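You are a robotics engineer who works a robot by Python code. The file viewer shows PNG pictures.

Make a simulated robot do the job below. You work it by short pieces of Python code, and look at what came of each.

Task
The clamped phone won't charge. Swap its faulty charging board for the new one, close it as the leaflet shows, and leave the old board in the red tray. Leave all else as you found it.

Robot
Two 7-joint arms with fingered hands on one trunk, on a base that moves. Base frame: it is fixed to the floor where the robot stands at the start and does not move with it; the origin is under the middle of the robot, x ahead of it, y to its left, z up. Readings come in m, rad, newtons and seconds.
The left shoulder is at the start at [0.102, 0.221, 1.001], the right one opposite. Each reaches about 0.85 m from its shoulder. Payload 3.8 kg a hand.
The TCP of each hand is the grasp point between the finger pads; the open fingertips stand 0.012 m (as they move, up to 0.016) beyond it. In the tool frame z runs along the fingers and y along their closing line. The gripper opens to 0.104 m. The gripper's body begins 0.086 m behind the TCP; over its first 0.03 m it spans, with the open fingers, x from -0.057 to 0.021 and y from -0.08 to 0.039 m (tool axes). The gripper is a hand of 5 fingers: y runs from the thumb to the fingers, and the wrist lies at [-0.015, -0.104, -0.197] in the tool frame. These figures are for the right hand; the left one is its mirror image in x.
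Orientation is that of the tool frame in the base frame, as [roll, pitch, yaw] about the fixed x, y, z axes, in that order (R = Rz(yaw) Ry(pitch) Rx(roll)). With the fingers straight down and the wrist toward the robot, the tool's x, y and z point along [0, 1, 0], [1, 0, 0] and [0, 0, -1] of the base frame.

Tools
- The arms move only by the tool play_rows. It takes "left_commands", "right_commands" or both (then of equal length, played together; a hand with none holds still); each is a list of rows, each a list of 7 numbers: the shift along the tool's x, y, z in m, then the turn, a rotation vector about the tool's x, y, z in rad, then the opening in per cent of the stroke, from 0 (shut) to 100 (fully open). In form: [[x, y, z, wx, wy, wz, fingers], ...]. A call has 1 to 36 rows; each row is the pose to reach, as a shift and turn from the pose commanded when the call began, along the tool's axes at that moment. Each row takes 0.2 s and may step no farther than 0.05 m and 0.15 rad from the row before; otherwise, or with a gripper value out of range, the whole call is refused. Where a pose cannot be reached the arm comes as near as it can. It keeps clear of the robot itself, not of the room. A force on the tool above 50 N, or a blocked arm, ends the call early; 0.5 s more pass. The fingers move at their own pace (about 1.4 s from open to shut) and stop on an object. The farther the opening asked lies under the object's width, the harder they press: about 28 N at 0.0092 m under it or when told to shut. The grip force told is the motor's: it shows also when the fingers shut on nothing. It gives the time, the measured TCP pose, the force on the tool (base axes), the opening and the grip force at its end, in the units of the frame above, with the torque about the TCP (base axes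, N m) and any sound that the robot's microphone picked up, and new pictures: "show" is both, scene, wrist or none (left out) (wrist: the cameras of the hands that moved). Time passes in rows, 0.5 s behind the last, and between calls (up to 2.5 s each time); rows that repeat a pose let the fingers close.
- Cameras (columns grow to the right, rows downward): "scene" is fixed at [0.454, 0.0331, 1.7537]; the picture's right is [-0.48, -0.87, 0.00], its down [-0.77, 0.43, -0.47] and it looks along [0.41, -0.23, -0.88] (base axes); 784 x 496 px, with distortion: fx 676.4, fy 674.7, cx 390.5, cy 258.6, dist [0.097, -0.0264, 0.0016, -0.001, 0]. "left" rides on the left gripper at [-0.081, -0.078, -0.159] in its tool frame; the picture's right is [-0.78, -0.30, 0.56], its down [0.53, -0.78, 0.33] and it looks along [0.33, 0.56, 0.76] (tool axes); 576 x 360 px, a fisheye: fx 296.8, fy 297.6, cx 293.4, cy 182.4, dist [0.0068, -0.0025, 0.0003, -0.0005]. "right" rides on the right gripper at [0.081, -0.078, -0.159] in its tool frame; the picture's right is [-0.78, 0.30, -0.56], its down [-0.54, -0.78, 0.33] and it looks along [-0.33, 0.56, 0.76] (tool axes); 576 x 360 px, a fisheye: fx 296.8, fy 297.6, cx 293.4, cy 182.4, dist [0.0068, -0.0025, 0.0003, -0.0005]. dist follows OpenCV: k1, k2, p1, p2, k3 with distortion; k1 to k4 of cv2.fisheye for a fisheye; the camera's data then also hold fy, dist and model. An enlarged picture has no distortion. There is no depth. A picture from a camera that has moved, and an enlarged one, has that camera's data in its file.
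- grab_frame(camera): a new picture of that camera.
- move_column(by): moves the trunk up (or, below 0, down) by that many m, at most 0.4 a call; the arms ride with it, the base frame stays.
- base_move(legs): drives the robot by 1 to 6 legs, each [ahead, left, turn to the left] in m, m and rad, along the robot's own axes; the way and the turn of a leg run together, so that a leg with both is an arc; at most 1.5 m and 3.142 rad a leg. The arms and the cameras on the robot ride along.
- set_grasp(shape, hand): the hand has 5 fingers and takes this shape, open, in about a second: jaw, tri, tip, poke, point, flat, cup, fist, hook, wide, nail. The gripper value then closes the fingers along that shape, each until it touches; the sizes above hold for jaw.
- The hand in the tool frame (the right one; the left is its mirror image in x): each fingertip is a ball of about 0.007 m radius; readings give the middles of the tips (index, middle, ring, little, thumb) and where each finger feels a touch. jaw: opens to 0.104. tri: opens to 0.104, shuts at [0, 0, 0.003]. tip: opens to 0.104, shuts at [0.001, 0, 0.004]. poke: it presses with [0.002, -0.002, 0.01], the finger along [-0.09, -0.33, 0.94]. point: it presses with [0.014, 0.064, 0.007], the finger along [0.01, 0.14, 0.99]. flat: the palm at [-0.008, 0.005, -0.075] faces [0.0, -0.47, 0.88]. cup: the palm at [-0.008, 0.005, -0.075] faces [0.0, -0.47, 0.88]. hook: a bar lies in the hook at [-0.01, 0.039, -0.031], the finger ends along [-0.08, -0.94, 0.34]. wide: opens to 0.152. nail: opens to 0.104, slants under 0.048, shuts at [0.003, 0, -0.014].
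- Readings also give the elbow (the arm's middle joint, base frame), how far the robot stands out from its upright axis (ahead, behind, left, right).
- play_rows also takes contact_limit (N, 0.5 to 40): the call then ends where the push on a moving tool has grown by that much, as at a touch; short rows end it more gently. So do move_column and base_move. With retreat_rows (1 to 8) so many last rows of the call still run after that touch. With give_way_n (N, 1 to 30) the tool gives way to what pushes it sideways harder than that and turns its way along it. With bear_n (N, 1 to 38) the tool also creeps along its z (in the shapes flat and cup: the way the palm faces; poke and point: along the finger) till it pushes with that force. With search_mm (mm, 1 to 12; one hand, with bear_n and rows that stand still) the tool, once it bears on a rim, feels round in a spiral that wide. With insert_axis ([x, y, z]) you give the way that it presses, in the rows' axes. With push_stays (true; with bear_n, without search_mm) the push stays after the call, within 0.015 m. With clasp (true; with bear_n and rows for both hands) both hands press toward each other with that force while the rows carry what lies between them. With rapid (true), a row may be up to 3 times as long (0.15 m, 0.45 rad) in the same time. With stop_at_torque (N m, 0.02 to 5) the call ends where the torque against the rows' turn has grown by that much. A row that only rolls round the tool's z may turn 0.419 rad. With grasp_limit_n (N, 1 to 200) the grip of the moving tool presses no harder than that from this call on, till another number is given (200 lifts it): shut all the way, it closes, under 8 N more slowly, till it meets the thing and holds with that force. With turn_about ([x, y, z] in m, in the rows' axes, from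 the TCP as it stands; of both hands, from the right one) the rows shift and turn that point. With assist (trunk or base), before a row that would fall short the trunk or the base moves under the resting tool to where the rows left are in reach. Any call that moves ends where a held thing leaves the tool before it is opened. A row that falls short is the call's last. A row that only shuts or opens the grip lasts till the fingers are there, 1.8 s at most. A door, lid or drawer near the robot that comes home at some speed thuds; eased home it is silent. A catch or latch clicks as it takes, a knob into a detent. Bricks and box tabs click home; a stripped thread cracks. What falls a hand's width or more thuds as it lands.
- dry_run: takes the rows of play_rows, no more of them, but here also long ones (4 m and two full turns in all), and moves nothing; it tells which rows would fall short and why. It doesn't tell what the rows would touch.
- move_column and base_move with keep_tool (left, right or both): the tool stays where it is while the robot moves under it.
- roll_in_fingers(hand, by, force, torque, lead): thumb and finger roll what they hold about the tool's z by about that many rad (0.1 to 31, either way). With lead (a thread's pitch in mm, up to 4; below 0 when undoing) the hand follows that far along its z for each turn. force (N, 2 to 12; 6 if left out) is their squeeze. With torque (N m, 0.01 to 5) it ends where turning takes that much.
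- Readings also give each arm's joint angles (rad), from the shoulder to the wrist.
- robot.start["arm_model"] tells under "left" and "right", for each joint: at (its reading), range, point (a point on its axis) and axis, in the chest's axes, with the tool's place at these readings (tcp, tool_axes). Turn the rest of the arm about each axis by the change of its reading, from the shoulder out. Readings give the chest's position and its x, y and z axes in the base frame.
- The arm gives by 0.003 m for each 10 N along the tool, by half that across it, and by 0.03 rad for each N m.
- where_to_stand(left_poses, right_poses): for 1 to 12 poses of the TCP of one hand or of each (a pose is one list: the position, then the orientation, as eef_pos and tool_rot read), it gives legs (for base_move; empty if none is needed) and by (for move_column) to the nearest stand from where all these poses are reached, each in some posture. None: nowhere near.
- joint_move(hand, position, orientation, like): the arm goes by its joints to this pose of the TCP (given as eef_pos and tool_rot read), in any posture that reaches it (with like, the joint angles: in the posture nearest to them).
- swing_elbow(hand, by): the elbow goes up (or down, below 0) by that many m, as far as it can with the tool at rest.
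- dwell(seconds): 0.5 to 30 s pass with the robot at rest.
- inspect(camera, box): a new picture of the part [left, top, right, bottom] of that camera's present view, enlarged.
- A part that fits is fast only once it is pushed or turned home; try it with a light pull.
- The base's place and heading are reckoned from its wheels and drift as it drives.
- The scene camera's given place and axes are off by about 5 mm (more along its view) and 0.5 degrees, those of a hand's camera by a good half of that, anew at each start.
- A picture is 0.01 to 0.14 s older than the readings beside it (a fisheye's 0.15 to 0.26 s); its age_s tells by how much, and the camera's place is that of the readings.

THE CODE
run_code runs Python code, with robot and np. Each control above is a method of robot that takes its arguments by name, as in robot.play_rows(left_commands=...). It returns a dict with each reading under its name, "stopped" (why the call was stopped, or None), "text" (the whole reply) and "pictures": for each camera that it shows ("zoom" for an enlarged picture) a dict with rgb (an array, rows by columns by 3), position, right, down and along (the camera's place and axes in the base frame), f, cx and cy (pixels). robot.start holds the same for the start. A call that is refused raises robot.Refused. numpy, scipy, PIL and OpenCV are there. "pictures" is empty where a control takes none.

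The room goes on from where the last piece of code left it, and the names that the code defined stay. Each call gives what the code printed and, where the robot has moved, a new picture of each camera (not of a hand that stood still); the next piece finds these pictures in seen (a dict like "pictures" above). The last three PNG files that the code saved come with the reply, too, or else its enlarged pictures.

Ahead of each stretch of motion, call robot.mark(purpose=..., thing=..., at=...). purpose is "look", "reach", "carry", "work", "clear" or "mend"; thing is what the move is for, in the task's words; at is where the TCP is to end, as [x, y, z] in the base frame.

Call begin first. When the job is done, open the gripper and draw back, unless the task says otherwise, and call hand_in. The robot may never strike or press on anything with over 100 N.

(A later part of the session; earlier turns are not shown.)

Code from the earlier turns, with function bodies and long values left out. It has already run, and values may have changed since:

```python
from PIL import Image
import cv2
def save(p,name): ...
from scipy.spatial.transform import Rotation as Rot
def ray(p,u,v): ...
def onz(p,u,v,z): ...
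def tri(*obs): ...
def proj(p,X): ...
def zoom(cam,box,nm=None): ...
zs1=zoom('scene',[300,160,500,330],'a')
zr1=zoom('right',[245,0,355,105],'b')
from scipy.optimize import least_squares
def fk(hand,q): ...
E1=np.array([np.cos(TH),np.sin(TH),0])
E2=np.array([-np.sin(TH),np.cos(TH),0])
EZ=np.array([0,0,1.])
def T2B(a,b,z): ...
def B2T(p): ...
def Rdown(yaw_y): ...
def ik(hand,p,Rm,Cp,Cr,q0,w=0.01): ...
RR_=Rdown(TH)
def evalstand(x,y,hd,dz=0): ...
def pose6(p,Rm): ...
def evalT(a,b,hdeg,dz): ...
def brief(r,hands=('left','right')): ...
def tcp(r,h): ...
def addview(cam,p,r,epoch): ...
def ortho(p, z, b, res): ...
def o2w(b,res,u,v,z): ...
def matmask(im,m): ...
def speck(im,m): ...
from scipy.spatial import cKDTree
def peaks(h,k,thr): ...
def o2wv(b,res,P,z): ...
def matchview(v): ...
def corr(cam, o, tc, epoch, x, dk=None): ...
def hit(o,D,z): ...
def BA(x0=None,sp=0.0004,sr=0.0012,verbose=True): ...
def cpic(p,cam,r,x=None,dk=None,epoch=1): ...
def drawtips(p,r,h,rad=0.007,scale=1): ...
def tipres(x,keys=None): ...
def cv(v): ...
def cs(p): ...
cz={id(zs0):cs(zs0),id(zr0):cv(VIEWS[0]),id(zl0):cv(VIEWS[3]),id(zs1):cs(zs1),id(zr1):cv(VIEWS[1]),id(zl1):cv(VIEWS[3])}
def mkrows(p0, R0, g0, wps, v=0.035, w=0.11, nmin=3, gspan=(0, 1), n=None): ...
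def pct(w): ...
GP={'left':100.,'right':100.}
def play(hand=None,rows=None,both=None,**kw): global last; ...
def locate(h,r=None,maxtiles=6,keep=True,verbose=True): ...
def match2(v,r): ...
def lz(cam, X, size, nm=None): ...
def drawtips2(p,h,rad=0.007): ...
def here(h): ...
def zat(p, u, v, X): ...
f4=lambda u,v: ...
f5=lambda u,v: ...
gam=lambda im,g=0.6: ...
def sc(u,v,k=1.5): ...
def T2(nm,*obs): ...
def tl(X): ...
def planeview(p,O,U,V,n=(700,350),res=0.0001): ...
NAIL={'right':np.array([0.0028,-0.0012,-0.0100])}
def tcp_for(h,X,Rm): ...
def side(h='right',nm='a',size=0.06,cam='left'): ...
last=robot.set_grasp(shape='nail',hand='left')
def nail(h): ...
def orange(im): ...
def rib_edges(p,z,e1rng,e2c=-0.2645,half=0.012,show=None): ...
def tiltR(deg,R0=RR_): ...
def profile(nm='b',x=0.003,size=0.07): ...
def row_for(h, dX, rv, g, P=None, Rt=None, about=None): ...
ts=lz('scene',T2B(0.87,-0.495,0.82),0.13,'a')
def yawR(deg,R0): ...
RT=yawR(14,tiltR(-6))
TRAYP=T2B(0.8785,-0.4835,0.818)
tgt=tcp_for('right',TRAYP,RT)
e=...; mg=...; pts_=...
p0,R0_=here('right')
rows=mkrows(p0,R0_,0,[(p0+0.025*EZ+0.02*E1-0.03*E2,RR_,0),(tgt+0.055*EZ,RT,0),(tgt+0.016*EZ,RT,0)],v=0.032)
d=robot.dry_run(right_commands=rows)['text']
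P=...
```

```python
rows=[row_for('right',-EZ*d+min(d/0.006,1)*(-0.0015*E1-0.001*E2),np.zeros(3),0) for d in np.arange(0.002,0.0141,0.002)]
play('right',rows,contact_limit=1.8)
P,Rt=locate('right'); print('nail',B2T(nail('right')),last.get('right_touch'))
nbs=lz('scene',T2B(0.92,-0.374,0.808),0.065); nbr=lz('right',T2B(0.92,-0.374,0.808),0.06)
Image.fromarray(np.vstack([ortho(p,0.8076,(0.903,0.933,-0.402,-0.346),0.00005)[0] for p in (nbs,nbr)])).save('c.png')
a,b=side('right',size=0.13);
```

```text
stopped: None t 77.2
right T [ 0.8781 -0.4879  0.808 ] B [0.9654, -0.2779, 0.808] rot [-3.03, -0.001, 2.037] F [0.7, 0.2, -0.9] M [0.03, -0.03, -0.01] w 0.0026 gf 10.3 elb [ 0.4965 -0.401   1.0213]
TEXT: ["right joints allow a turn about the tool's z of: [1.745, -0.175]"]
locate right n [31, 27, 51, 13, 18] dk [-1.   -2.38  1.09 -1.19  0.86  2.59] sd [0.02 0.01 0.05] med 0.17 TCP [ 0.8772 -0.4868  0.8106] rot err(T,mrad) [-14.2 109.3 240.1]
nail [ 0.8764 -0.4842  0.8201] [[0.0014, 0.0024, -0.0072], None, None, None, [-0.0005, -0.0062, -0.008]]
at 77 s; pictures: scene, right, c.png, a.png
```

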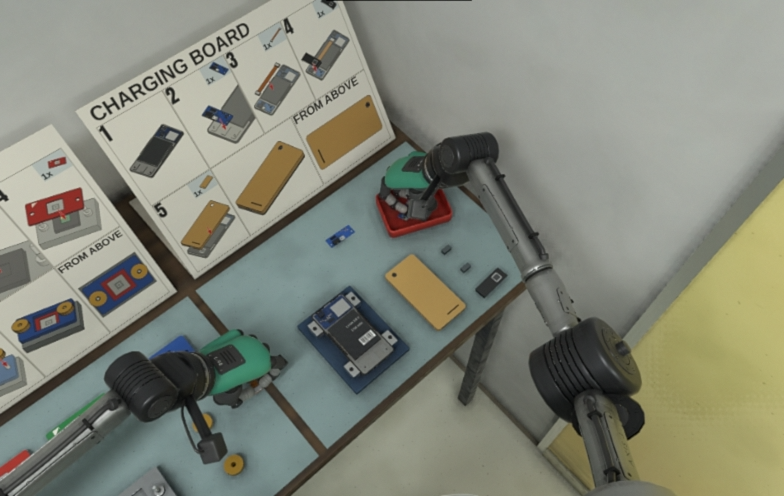

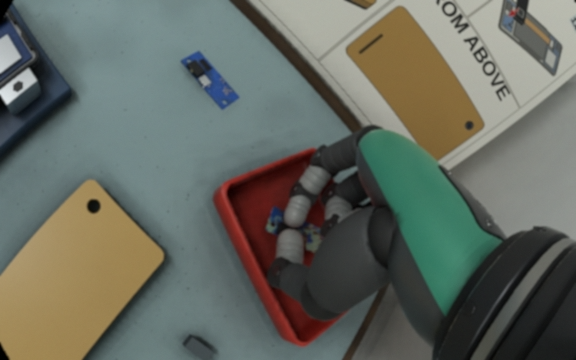

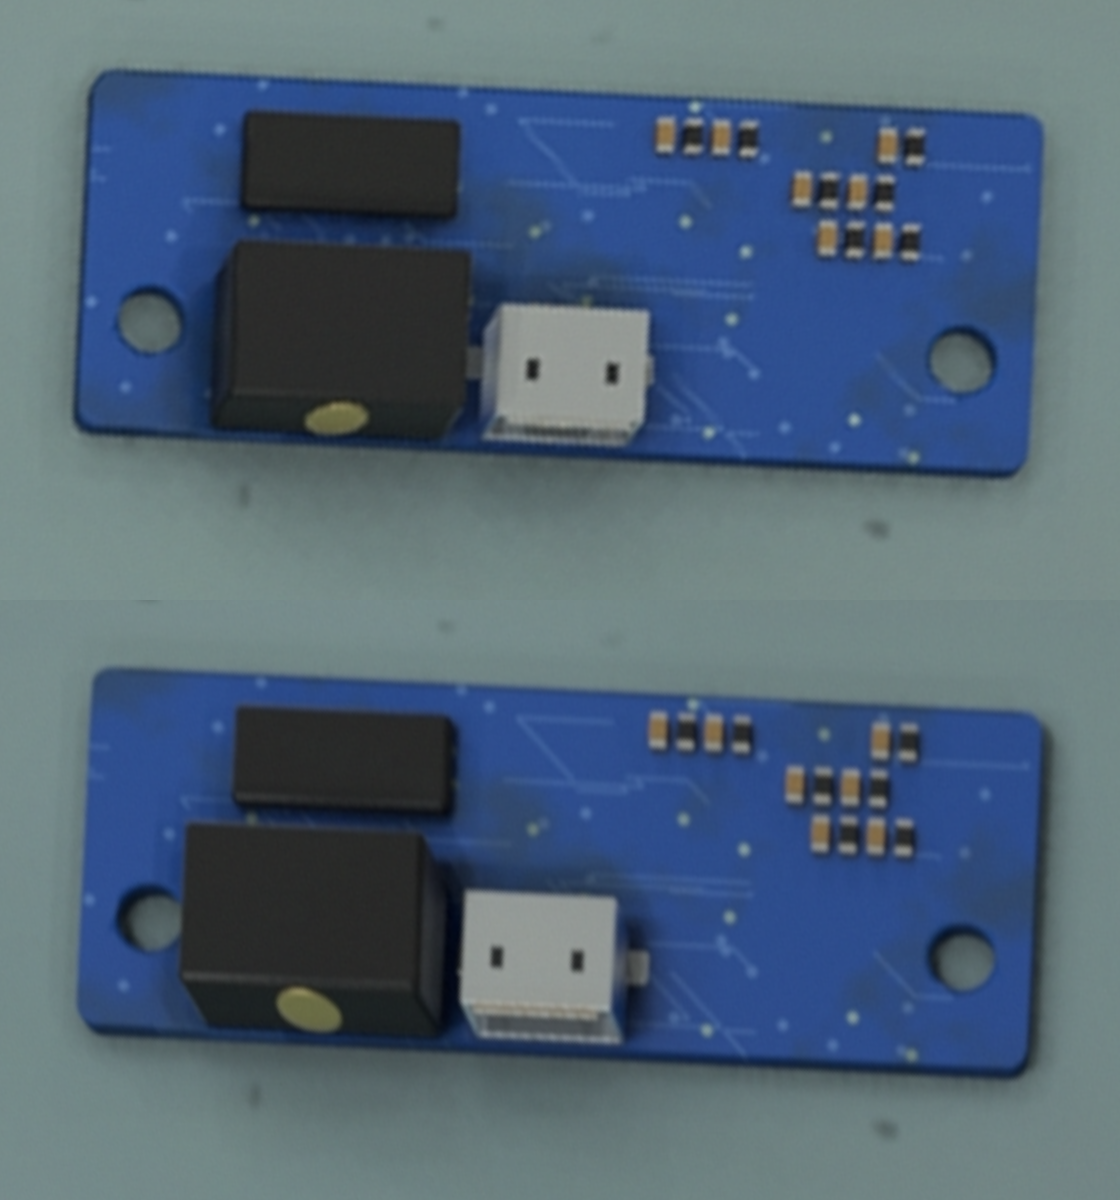

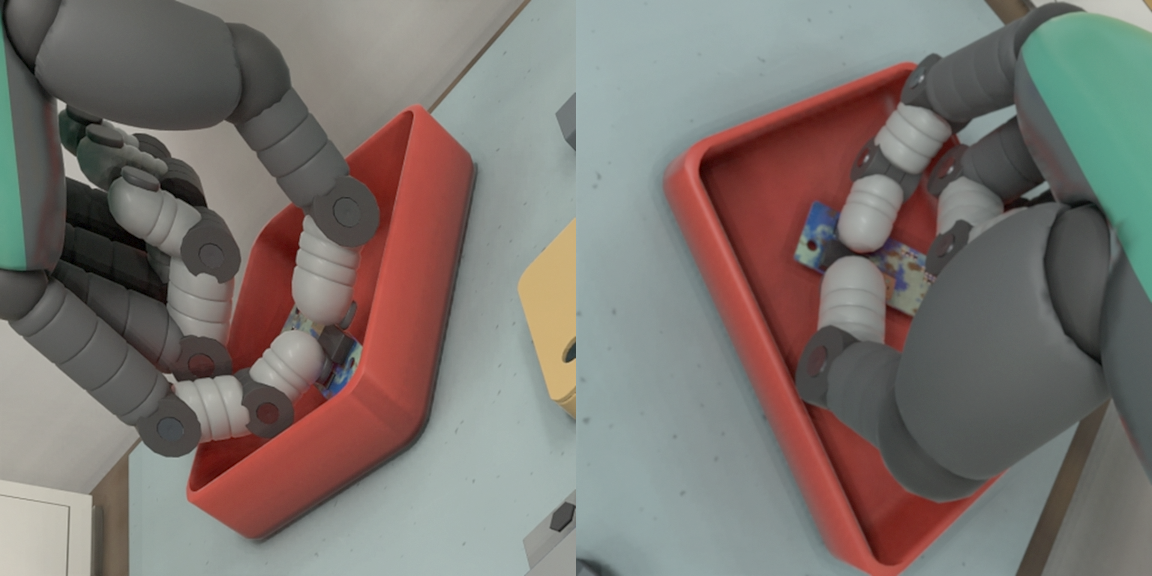

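```python
NEWREF=dict(s=nbs,r=nbr)
RN=yawR(np.degrees(-0.049),tiltR(4))
NJ=T2B(0.9150,-0.3624,0.8091)
tgt=tcp_for('right',NJ,RN)
robot.mark(purpose='reach',thing='the new charging board',at=list(map(float,tgt)))
p0,R0_=here('right'); g=pct(0.012)
rows=[[0,0,0,0,0,0,g]]+mkrows(p0,R0_,g,[(p0+0.045*EZ,R0_,g),(tgt+0.05*EZ,RN,g),(tgt+0.006*EZ,RN,g)],v=0.028)
d=robot.dry_run(right_commands=rows)['text']; print(len(rows),d.split('\n')[0])
play('right',rows); print(last['right_fingertips'],last.get('right_touch'))
P,Rt=locate('right'); print('nail',B2T(nail('right'))); locate('left',keep=False)
a,b=side('right',size=0.06); lz('scene',TRAYP,0.15,'b');
```

```text
11 every row is in reach
stopped: None t 80.6
right T [ 0.9177 -0.3636  0.8007] B [0.976, -0.1478, 0.8007] rot [3.074, 0.0, 1.755] F [-0.4, 0.2, -0.2] M [0.02, 0.0, -0.05] w 0.0122 gf 0.1 elb [ 0.4736 -0.3722  0.9631]
TEXT: ["right joints allow a turn about the tool's z of: [1.571, -0.873]"]
[[0.0034, 0.0133, -0.0135], [-0.0083, -0.0044, -0.0472], [-0.0249, -0.0072, -0.0558], [-0.0366, -0.0079, -0.0616], [0.0032, -0.0134, -0.0151]] None
locate right n [38, 22, 20, 7, 37] dk [-0.75  0.08  0.82 -1.06 -1.3   1.41] sd [0.02 0.01 0.05] med 0.12 TCP [ 0.9164 -0.3646  0.8021] rot err(T,mrad) [ -2.1 -67.3 -41.8]
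nail [ 0.9147 -0.3617  0.8114]
locate left n [60, 29, 18] dk [-0.01  0.56  0.83 -1.56 -1.58  2.03] sd [0.03 0.05 0.06] med 0.16 TCP [ 0.7945 -0.124   0.8255] rot err(T,mrad) [-1.5 -5.4 -6.1]
at 81 s; pictures: scene, right, a.png, b.png
```

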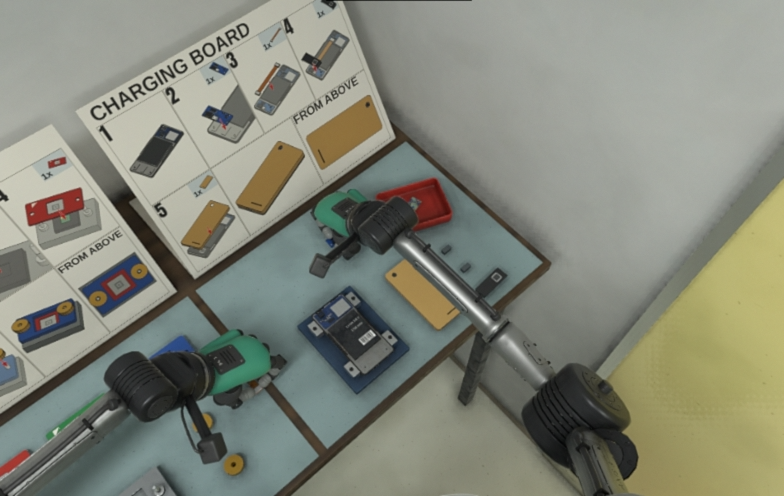

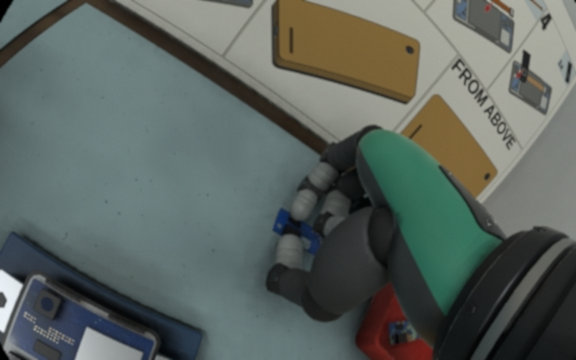

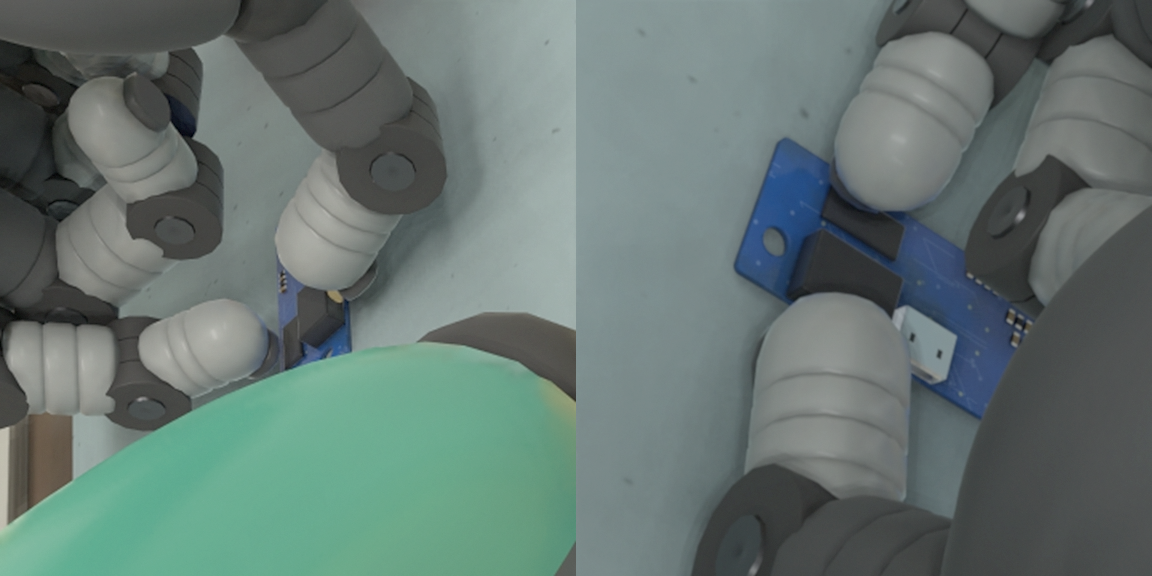

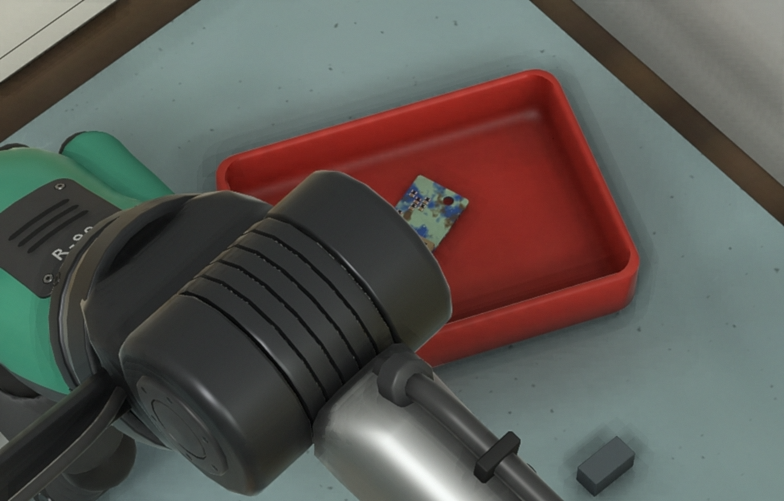

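```python
g=GP['right']
play('right',[[0,0,0,0,0,0,g]]*2+[[0,0,0,0,0,0,0.]]*3,bear_n=1.5,grasp_limit_n=10); print(last['right_fingertips'],last.get('right_touch'))
P,Rt=locate('right'); print('nail',B2T(nail('right')))
a,b=side('right',size=0.06)
s4=lz('scene',T2B(0.722,-0.2755,0.833),0.07); l4=lz('left',T2B(0.722,-0.2755,0.833),0.06)
Image.fromarray(gam(cv2.resize(s4['rgb'],None,fx=1.5,fy=1.5,interpolation=cv2.INTER_CUBIC),0.8)).save('b.png')
Image.fromarray(gam(cv2.resize(l4['rgb'],None,fx=1.5,fy=1.5,interpolation=cv2.INTER_CUBIC),0.8)).save('c.png')
```

```text
stopped: None t 82.9
right T [ 0.9182 -0.3642  0.7989] B [0.9766, -0.1483, 0.7989] rot [3.071, -0.002, 1.755] F [-0.2, 0.2, 2.0] M [0.02, 0.02, -0.01] w 0.0001 gf 10.3 elb [ 0.4736 -0.3722  0.9631]
TEXT: ["right joints allow a turn about the tool's z of: [1.571, -0.873]"]
[[0.0042, 0.0032, -0.0139], [-0.0085, -0.0036, -0.0513], [-0.0247, -0.0072, -0.0582], [-0.0359, -0.0081, -0.0652], [0.0016, -0.0067, -0.0161]] None
locate right n [37, 20, 23, 8, 31] dk [-0.74 -3.04  0.24 -1.27  0.26  2.39] sd [0.03 0.01 0.04] med 0.15 TCP [ 0.917  -0.3636  0.8013] rot err(T,mrad) [ -0.8 -73.4 -42.5]
nail [ 0.9153 -0.3608  0.8106]
at 83 s; pictures: scene, right, a.png, b.png, c.png
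```

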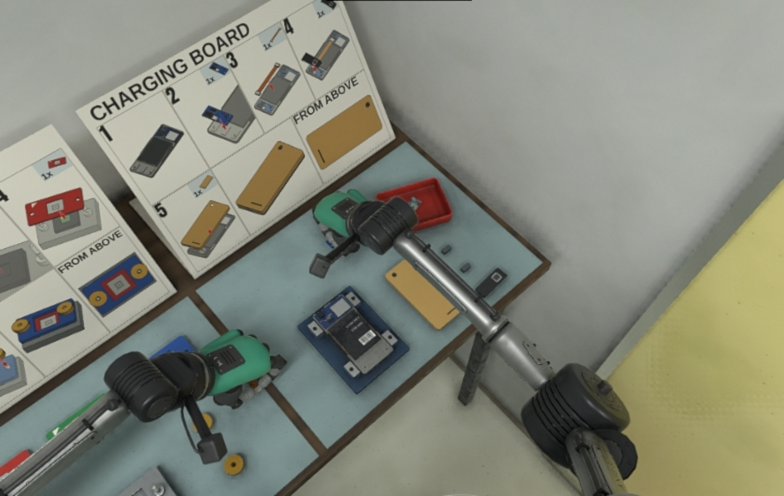

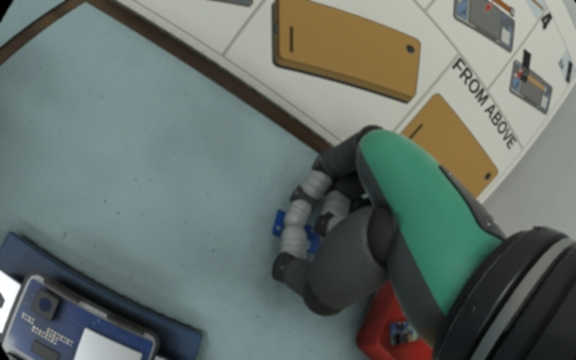

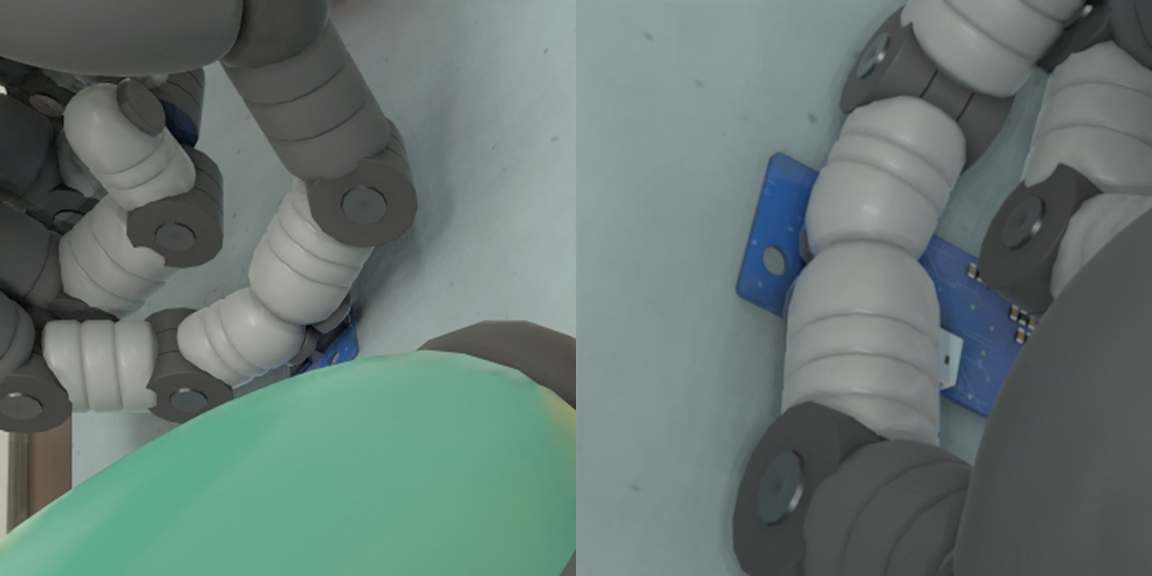

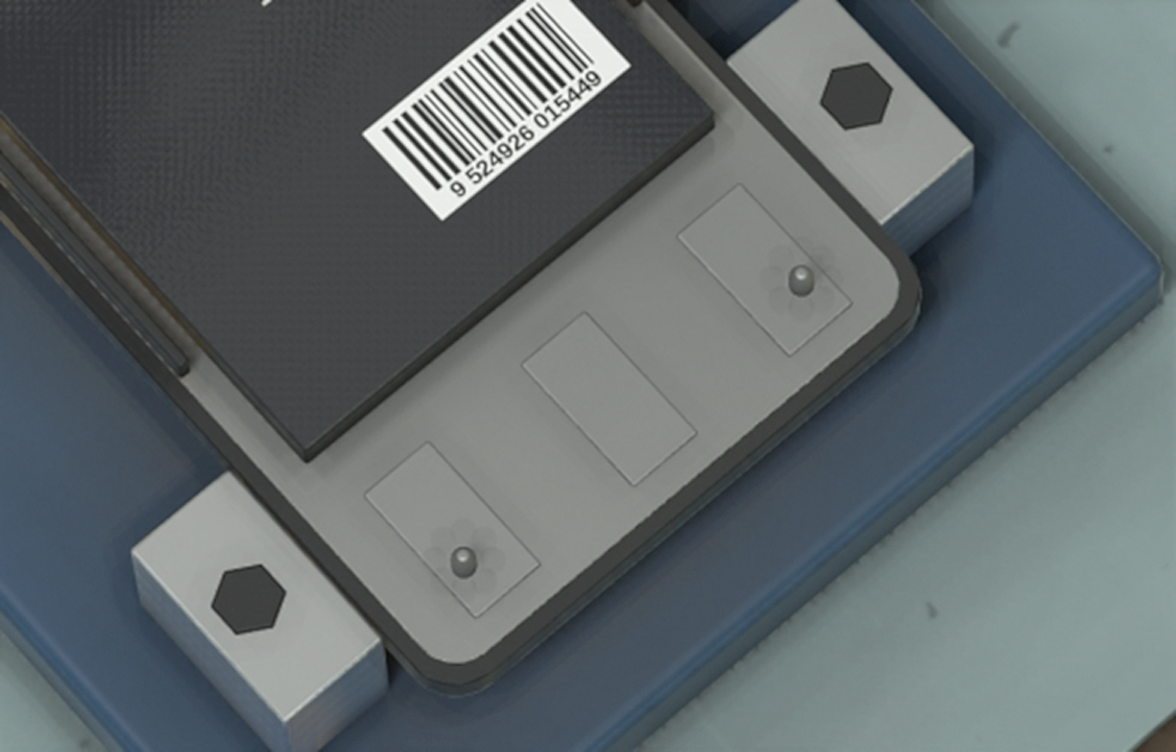

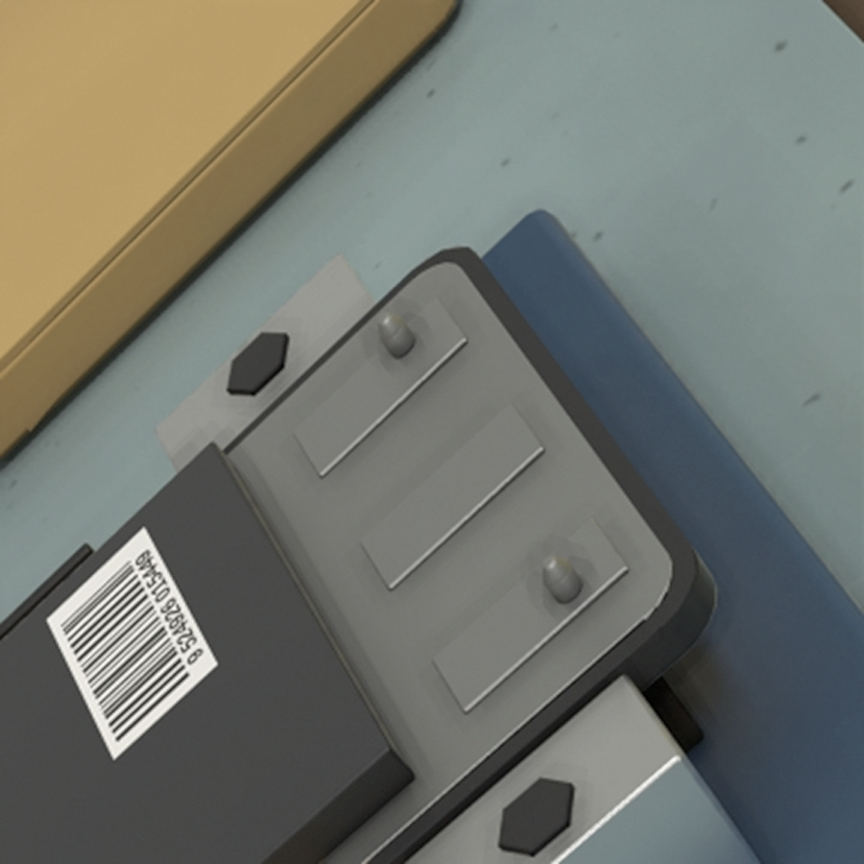

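```python
robot.mark(purpose='mend',thing='the new charging board',at=list(map(float,tgt)))
T2('dowel L tip',(s4,*sc(464,553)),(l4,*sc(554,558))); T2('dowel R tip',(s4,*sc(802,271)),(l4,*sc(390,315)))
T2('pad',(s4,*sc(476,617)),(l4,*sc(628,569))); T2('pad',(s4,*sc(364,497)),(l4,*sc(466,710)));T2('pad',(s4,*sc(790,355)),(l4,*sc(466,340)))
g=pct(0.013)
play('right',[[0,0,0,0,0,0,g]]); print(last['right_fingertips'],last.get('right_touch'))
P,Rt=locate('right'); print('nail',B2T(nail('right')))
n=lz('right',T2B(0.92,-0.37,0.808),0.06)
Image.fromarray(ortho(n,0.8076,(0.903,0.933,-0.402,-0.346),0.00005)[0]).save('a.png')
```

```text
dowel L tip [ 0.7178 -0.2561  0.8322] [0.0002, 0.0002]
dowel R tip [ 0.7177 -0.2968  0.8322] [0.0002, 0.0002]
pad [ 0.7137 -0.2537  0.8286] [0.0005, 0.0005]
pad [ 0.7292 -0.2534  0.8289] [0.0006, 0.0006]
pad [ 0.7136 -0.2915  0.8289] [0.0005, 0.0005]
stopped: None t 84.0
right T [ 0.9184 -0.3629  0.7971] B [0.9765, -0.147, 0.7971] rot [3.075, 0.002, 1.757] F [-0.2, 0.5, 0.9] M [0.03, -0.01, -0.03] w 0.0131 gf 0.1 elb [ 0.4717 -0.3747  0.9621]
TEXT: ["right joints allow a turn about the tool's z of: [1.571, -0.873]"]
[[0.0029, 0.0148, -0.0134], [-0.0087, -0.0039, -0.0479], [-0.0239, -0.007, -0.055], [-0.0356, -0.0085, -0.0613], [0.002, -0.0151, -0.0154]] None
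locate right n [39, 20, 20, 7, 36] dk [-2.31 -1.14  1.67 -2.62 -0.91  2.7 ] sd [0.03 0.01 0.05] med 0.11 TCP [ 0.9156 -0.3632  0.7998] rot err(T,mrad) [ -5.8 -67.2 -38.9]
nail [ 0.9139 -0.3603  0.8091]
at 84 s; pictures: scene, right, a.png
```

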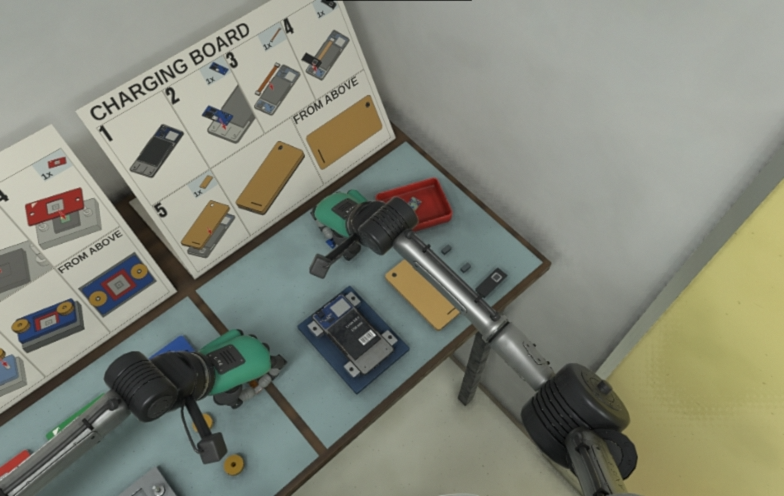

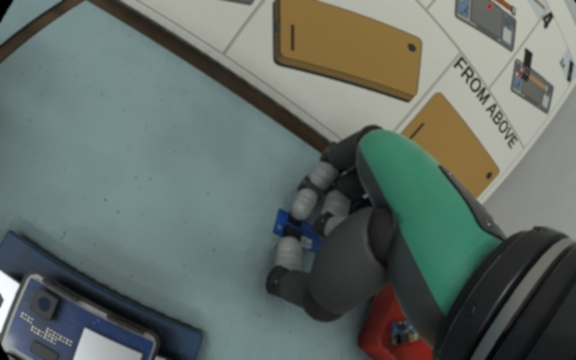

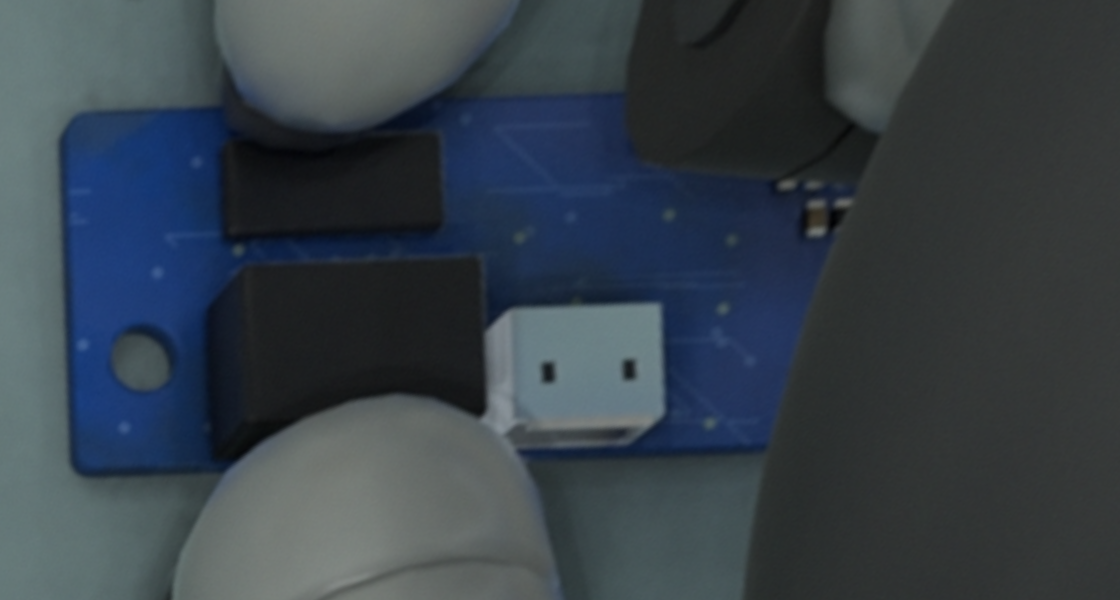

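```python
g=GP['right']
rw=row_for('right',-0.0015*E2,np.zeros(3),g)
play('right',[rw]*4,bear_n=2.5); print(last['right_fingertips'],last.get('right_touch'))
P,Rt=locate('right'); print('nail',B2T(nail('right'))); locate('left',keep=False)
a,b=side('right',size=0.05)
```

```text
stopped: None t 85.0
right T [ 0.9184 -0.3635  0.796 ] B [0.9766, -0.1476, 0.796] rot [3.071, -0.001, 1.757] F [1.0, 0.5, 4.2] M [0.0, 0.02, -0.03] w 0.0138 gf 0.1 elb [ 0.4732 -0.3717  0.9601]
TEXT: ["right joints allow a turn about the tool's z of: [1.571, -0.873]"]
[[0.0029, 0.014, -0.014], [-0.0087, -0.0039, -0.0479], [-0.0239, -0.007, -0.055], [-0.0356, -0.0085, -0.0613], [0.0026, -0.0144, -0.0152]] [[0.0062, 0.0089, -0.0074], None, None, None, [0.0018, -0.016, -0.0074]]
locate right n [36, 20, 18, 35, 7] dk [-1.74 -0.61  0.48 -2.62 -1.16  2.04] sd [0.03 0.01 0.04] med 0.15 TCP [ 0.9156 -0.364   0.798 ] rot err(T,mrad) [ -2.2 -70.8 -40.2]
nail [ 0.9138 -0.3612  0.8073]
locate left n [57, 29, 17] dk [ 0.06  0.87  0.95 -1.44 -1.65  1.82] sd [0.03 0.05 0.06] med 0.17 TCP [ 0.7944 -0.124   0.8255] rot err(T,mrad) [-1.4 -5.2 -6. ]
at 85 s; pictures: scene, a.png
```

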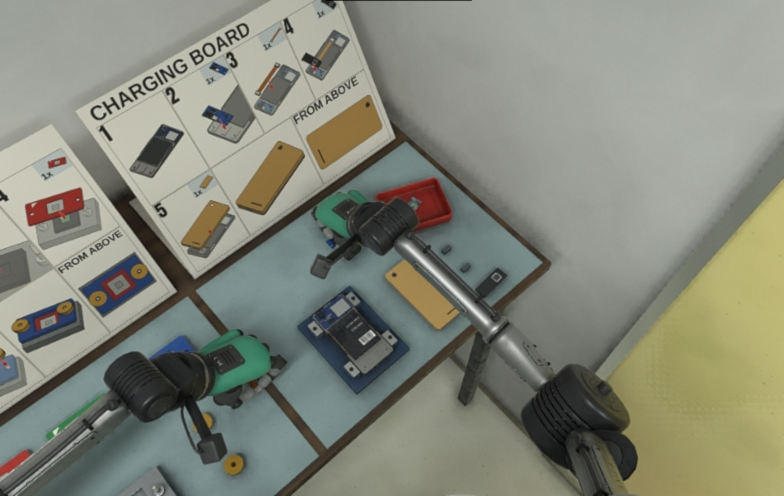

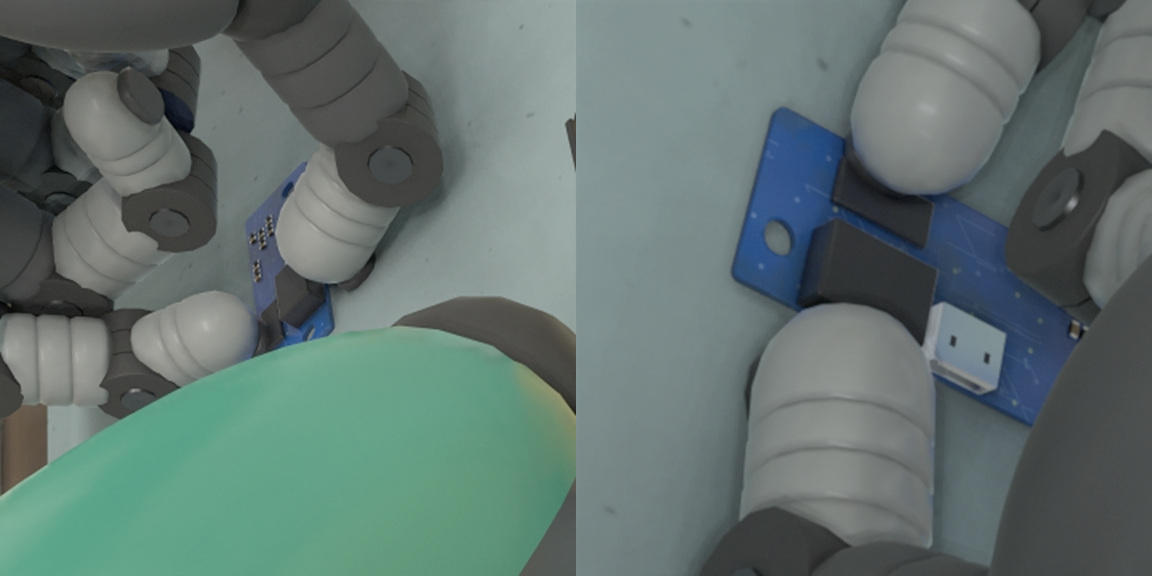

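```python
robot.mark(purpose='reach',thing='the new charging board',at=list(map(float,P)))
play('right',[[0,0,0,0,0,0,0.]]*3,bear_n=2,grasp_limit_n=10); print(last['right_fingertips'],last.get('right_touch'))
P,Rt=locate('right'); print('nail',B2T(nail('right'))); locate('left',keep=False)
a,b=side('right',size=0.05)
```

```text
stopped: None t 86.3
right T [ 0.9183 -0.3638  0.7948] B [0.9766, -0.1479, 0.7948] rot [3.071, -0.001, 1.757] F [0.5, 0.5, 1.5] M [0.01, -0.01, -0.02] w 0.0035 gf 8.6 elb [ 0.4669 -0.3745  0.9604]
TEXT: ["right joints allow a turn about the tool's z of: [1.571, -0.873]"]
[[0.0038, 0.0071, -0.0141], [-0.0089, -0.0028, -0.0506], [-0.0247, -0.0069, -0.0594], [-0.0364, -0.0081, -0.0647], [0.002, -0.0121, -0.0151]] [[0.0013, 0.0018, -0.0086], None, None, None, [0.0017, -0.0068, -0.0093]]
locate right n [36, 20, 23, 9, 36] dk [-0.92 -1.56  1.25 -1.66 -0.06  1.88] sd [0.03 0.01 0.06] med 0.15 TCP [ 0.9167 -0.3635  0.7967] rot err(T,mrad) [ -1.6 -71.9 -39.4]
nail [ 0.9149 -0.3606  0.806 ]
locate left n [58, 29, 10] dk [-0.18  0.63  1.   -1.71 -1.49  1.88] sd [0.03 0.05 0.06] med 0.13 TCP [ 0.7941 -0.124   0.8256] rot err(T,mrad) [-0.6 -4.3 -4.9]
at 86 s; pictures: scene, right, a.png
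```

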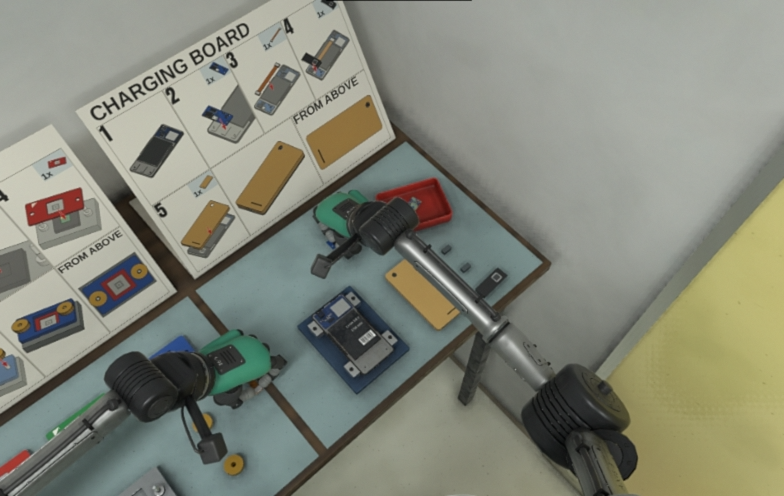

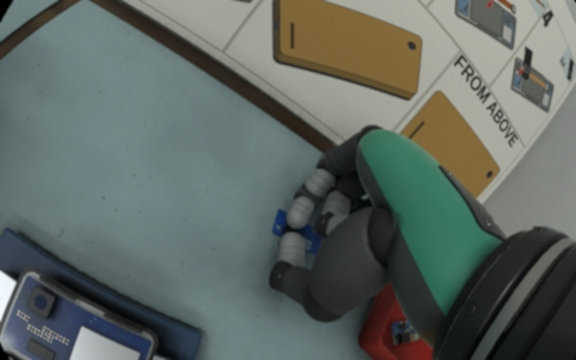

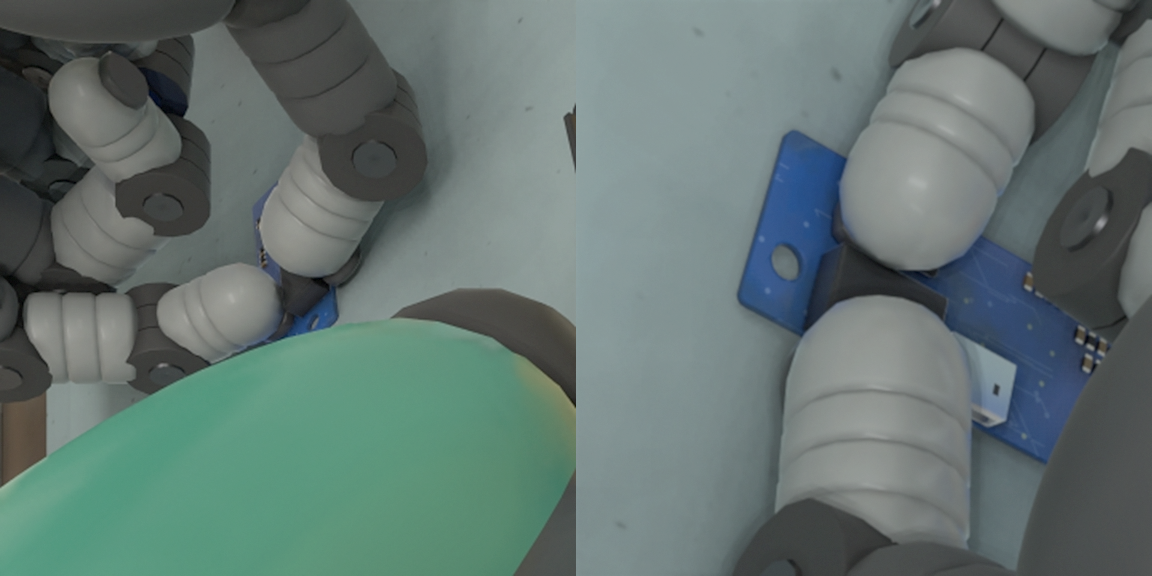

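```python
def frameT(o,yaw): # axes a (far), b (left), n (up)
    return np.array(o),Rot.from_rotvec(yaw*EZ).as_matrix()@np.stack([E1,E2,EZ],1)
TB=(-0.008,0.015,-0.026,0.026); TR=0.00005
def render(p,pose,b=TB,res=TR,h=0.0):
    o,A=pose; n1=int(round((b[1]-b[0])/res)); n2=int(round((b[3]-b[2])/res))
    return planeview(p,o+A@np.array([(b[0]+b[1])/2-res/2,(b[2]+b[3])/2-res/2,h]),-A[:,1],-A[:,0],(n2,n1),res)
def px2b(u,v,b=TB,res=TR): return np.array([b[1]-(v+.5)*res,b[3]-(u+.5)*res,0])
def b2px(X,b=TB,res=TR): return np.array([(b[3]-X[1])/res-.5,(b[1]-X[0])/res-.5])
hL=T2B(0.933-(318.5+.5)*5e-5,-0.346-(149+.5)*5e-5,0.8076); hR=T2B(0.933-(358.5+.5)*5e-5,-0.346-(962+.5)*5e-5,0.8076)
d_=B2T(hL-hR); NB0=frameT((hL+hR)/2,-np.arctan2(d_[0],d_[1])); HS=np.linalg.norm(hL-hR)/2; print(HS*2)
TPL=render(NEWREF['r'],NB0)
def dotmap(im):
    g=im[...,:2].astype(np.float32).mean(2)+5
    return (cv2.GaussianBlur(g,(0,0),2.2)-cv2.GaussianBlur(g,(0,0),8))/cv2.GaussianBlur(g,(0,0),8)
def blue(im):
    f=cv2.GaussianBlur(im,(0,0),2).astype(np.float32)+3
    return (f[...,2]/f[...,0]>1.35)
def dots(im,thr=0.06):
    h=dotmap(im); bl=cv2.morphologyEx(blue(im).astype(np.uint8),cv2.MORPH_CLOSE,np.ones((17,17),np.uint8))
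    bl=cv2.erode(bl,np.ones((11,11),np.uint8))>0
    pk=peaks(h,bl,thr); out=[]
    for u,v,s in pk:
        u_,v_=int(u),int(v); w=h[v_-3:v_+4,u_-3:u_+4]
        H=np.array([[h[v_,u_+3]+h[v_,u_-3]-2*h[v_,u_],(h[v_+3,u_+3]+h[v_-3,u_-3]-h[v_+3,u_-3]-h[v_-3,u_+3])/4],[0,h[v_+3,u_]+h[v_-3,u_]-2*h[v_,u_]]]); H[1,0]=H[0,1]
        ev=np.linalg.eigvalsh(H)
        if ev[1]<0 and ev[1]/ev[0]>0.3: out.append((u,v))
    return np.array(out).reshape(-1,2)
TD=dots(TPL); TDB=np.array([px2b(*q) for q in TD]); print(len(TD))
def fitboard(pics,pose,search=40,free=(1,1,1,1,1,1),show='a',extra=[]):
    o0,A0=pose; o,A=pose
    for it,srch in enumerate([search,10,5]):
        obs=[]; cnt=[]
        for p in pics:
            D=dots(render(p,(o,A)),0.04)
            if len(D)<2: cnt.append(0); continue
            pr=np.array([q-t for q in D for t in TD if np.linalg.norm(q-t)<srch]).reshape(-1,2)
            if len(pr)==0: cnt.append(0); continue
            tol=9 if it==0 else 5
            off=pr[cKDTree(pr).query_ball_point(pr,tol,return_length=True).argmax()] if it==0 else np.zeros(2)
            dd,ii=cKDTree(TD).query(D-off); g=dd<(12 if it==0 else srch); cnt.append(int(g.sum()))
            for q,i in zip(D[g],ii[g]):
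                X=o+A@px2b(*q); dv=X-p['position']; obs.append((p['position'],dv/np.linalg.norm(dv),TDB[i]))
        for p,u,v,Xb in extra:
            oo,dv=ray(p,u,v); obs+= [(oo,dv,np.array(Xb))]*3
        sig=np.where(np.array(free)>0,[.003,.003,.003,.08,.08,.1],1e-6)
        def res(x):
            An=A0@Rot.from_rotvec(x[3:]).as_matrix(); on=o0+A0@x[:3]; out=[]
            for c,dv,Xb in obs:
                w=on+An@Xb-c; out.append((w-dv*(w@dv))/0.00006)
            return np.concatenate(out+[x/sig])
        s=least_squares(res,np.zeros(6),x_scale=sig,loss='soft_l1'); o=o0+A0@s.x[:3]; A=A0@Rot.from_rotvec(s.x[3:]).as_matrix()
    sd=np.sqrt(np.diag(np.linalg.inv(s.jac.T@s.jac)))
    rv=B2T(Rot.from_matrix(A@np.stack([E1,E2,EZ])).as_rotvec())
    print('board n',cnt,'mid',B2T(o),'rot(e1,e2,z) mrad',np.round(rv*1000,1),'sd',np.round(sd*1000,2),'\n  holeL',B2T(o+A[:,1]*HS),'holeR',B2T(o-A[:,1]*HS))
    if show:
        ims=[]
        for p in pics:
            im=gam(render(p,(o,A)),0.7).copy()
            for q in TD: cv2.circle(im,(int(round(q[0])),int(round(q[1]))),9,(255,80,80),1)
            for sg in (1,-1): cv2.circle(im,tuple(int(round(c)) for c in b2px([0,sg*HS])),33,(255,255,0),1)
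            ims.append(im)
        Image.fromarray(np.vstack(ims)).save(show+'.png')
    return o,A
fitboard([NEWREF['r'],NEWREF['s']],NB0,show='b')
n=lz('right',T2B(0.918,-0.368,0.808),0.055)
NB1=fitboard([n],frameT(T2B(0.9165,-0.3725,0.8076),0.035),free=(1,1,0,0,0,1))
l4=lz('left',T2B(0.722,-0.2755,0.833),0.06); Image.fromarray(gam(cv2.resize(l4['rgb'],None,fx=1.5,fy=1.5,interpolation=cv2.INTER_CUBIC),0.8)).save('c.png')
```

```text
0.040699170753222894
43
board n [41, 37] mid [ 0.9159 -0.3738  0.8078] rot(e1,e2,z) mrad [ -1.1   1.  -50.2] sd [0.02 0.01 0.03 1.5  2.47 0.89] 
  holeL [ 0.9169 -0.3535  0.8078] holeR [ 0.9149 -0.3942  0.8078]
board n [4] mid [ 0.9168 -0.3743  0.8076] rot(e1,e2,z) mrad [ 0.  -0.  40.5] sd [0.07 0.06 0.   0.   0.   3.96] 
  holeL [ 0.916  -0.354   0.8076] holeR [ 0.9176 -0.3947  0.8076]
at 86 s; pictures: b.png, a.png, c.png
```

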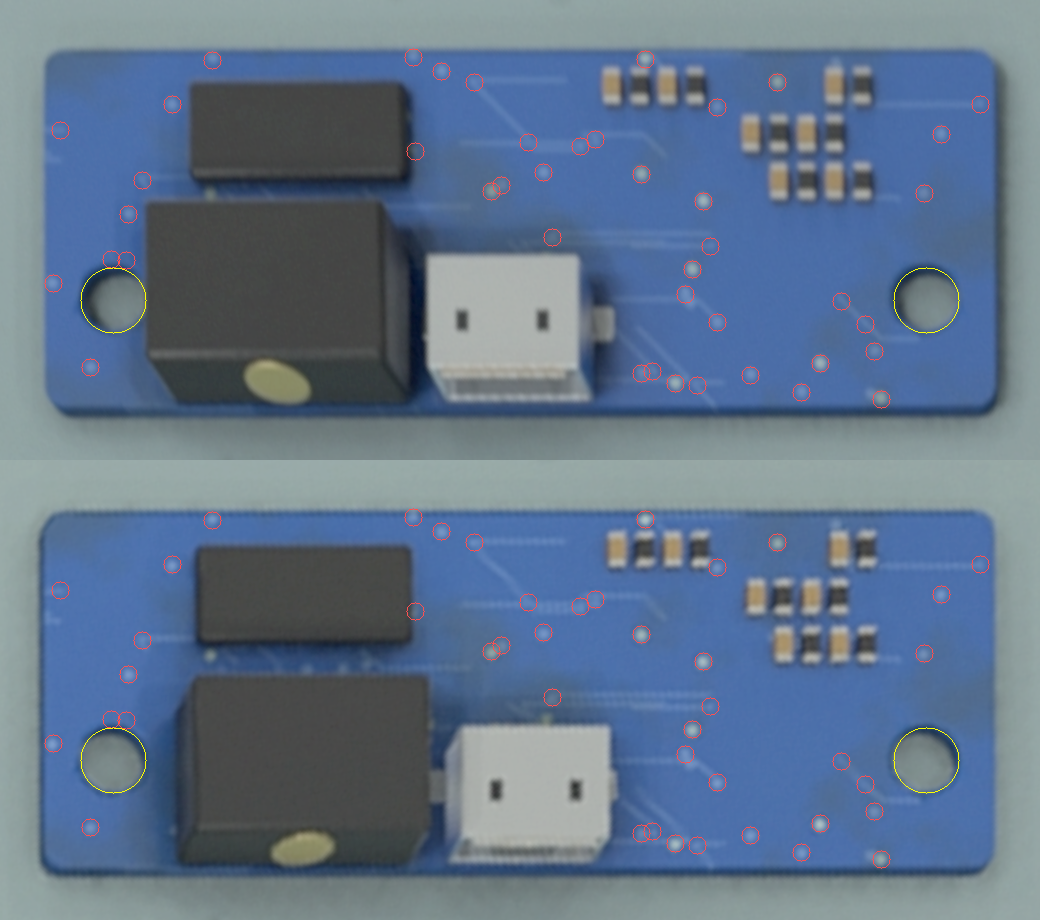

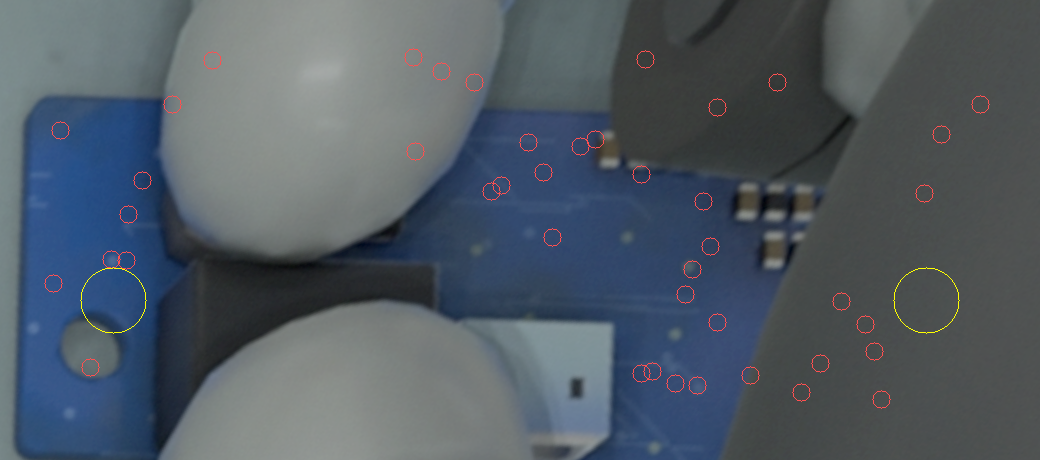

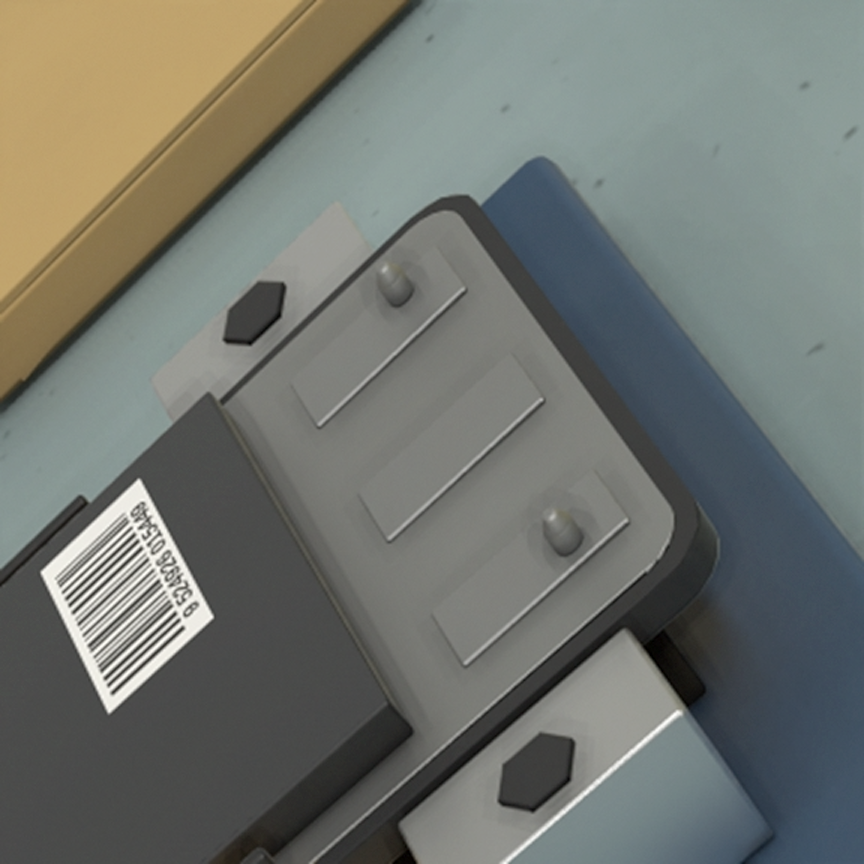

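```python
NB1=fitboard([n],frameT(T2B(0.9140,-0.3733,0.8076),0.015),free=(1,1,0,0,0,1),search=25)
DL=T2('dowel L tip',(s4,*sc(464,552)),(l4,*sc(554,510))); DR=T2('dowel R tip',(s4,*sc(802,270)),(l4,*sc(388,263)))
T2('pad',(s4,*sc(476,617)),(l4,*sc(629,520))); T2('pad',(s4,*sc(364,497)),(l4,*sc(466,664)));T2('pad',(s4,*sc(790,355)),(l4,*sc(466,290)))
Image.fromarray(gam(ortho(s4,0.8335,(0.705,0.735,-0.3055,-0.2455),0.00005)[0],0.8)).save('b.png')
```

```text
board n [19] mid [ 0.9138 -0.3735  0.8076] rot(e1,e2,z) mrad [-0.   0.   8.9] sd [0.02 0.02 0.   0.   0.   1.41] 
  holeL [ 0.9137 -0.3532  0.8076] holeR [ 0.914  -0.3939  0.8076]
dowel L tip [ 0.7164 -0.2553  0.8357] [0.0002, 0.0002]
dowel R tip [ 0.7163 -0.296   0.8356] [0.0003, 0.0003]
pad [ 0.7122 -0.2529  0.8323] [0.0001, 0.0001]
pad [ 0.7276 -0.2526  0.8325] [0.0001, 0.0001]
pad [ 0.7123 -0.2906  0.8322] [0.0001, 0.0001]
at 86 s; pictures: a.png, b.png
```

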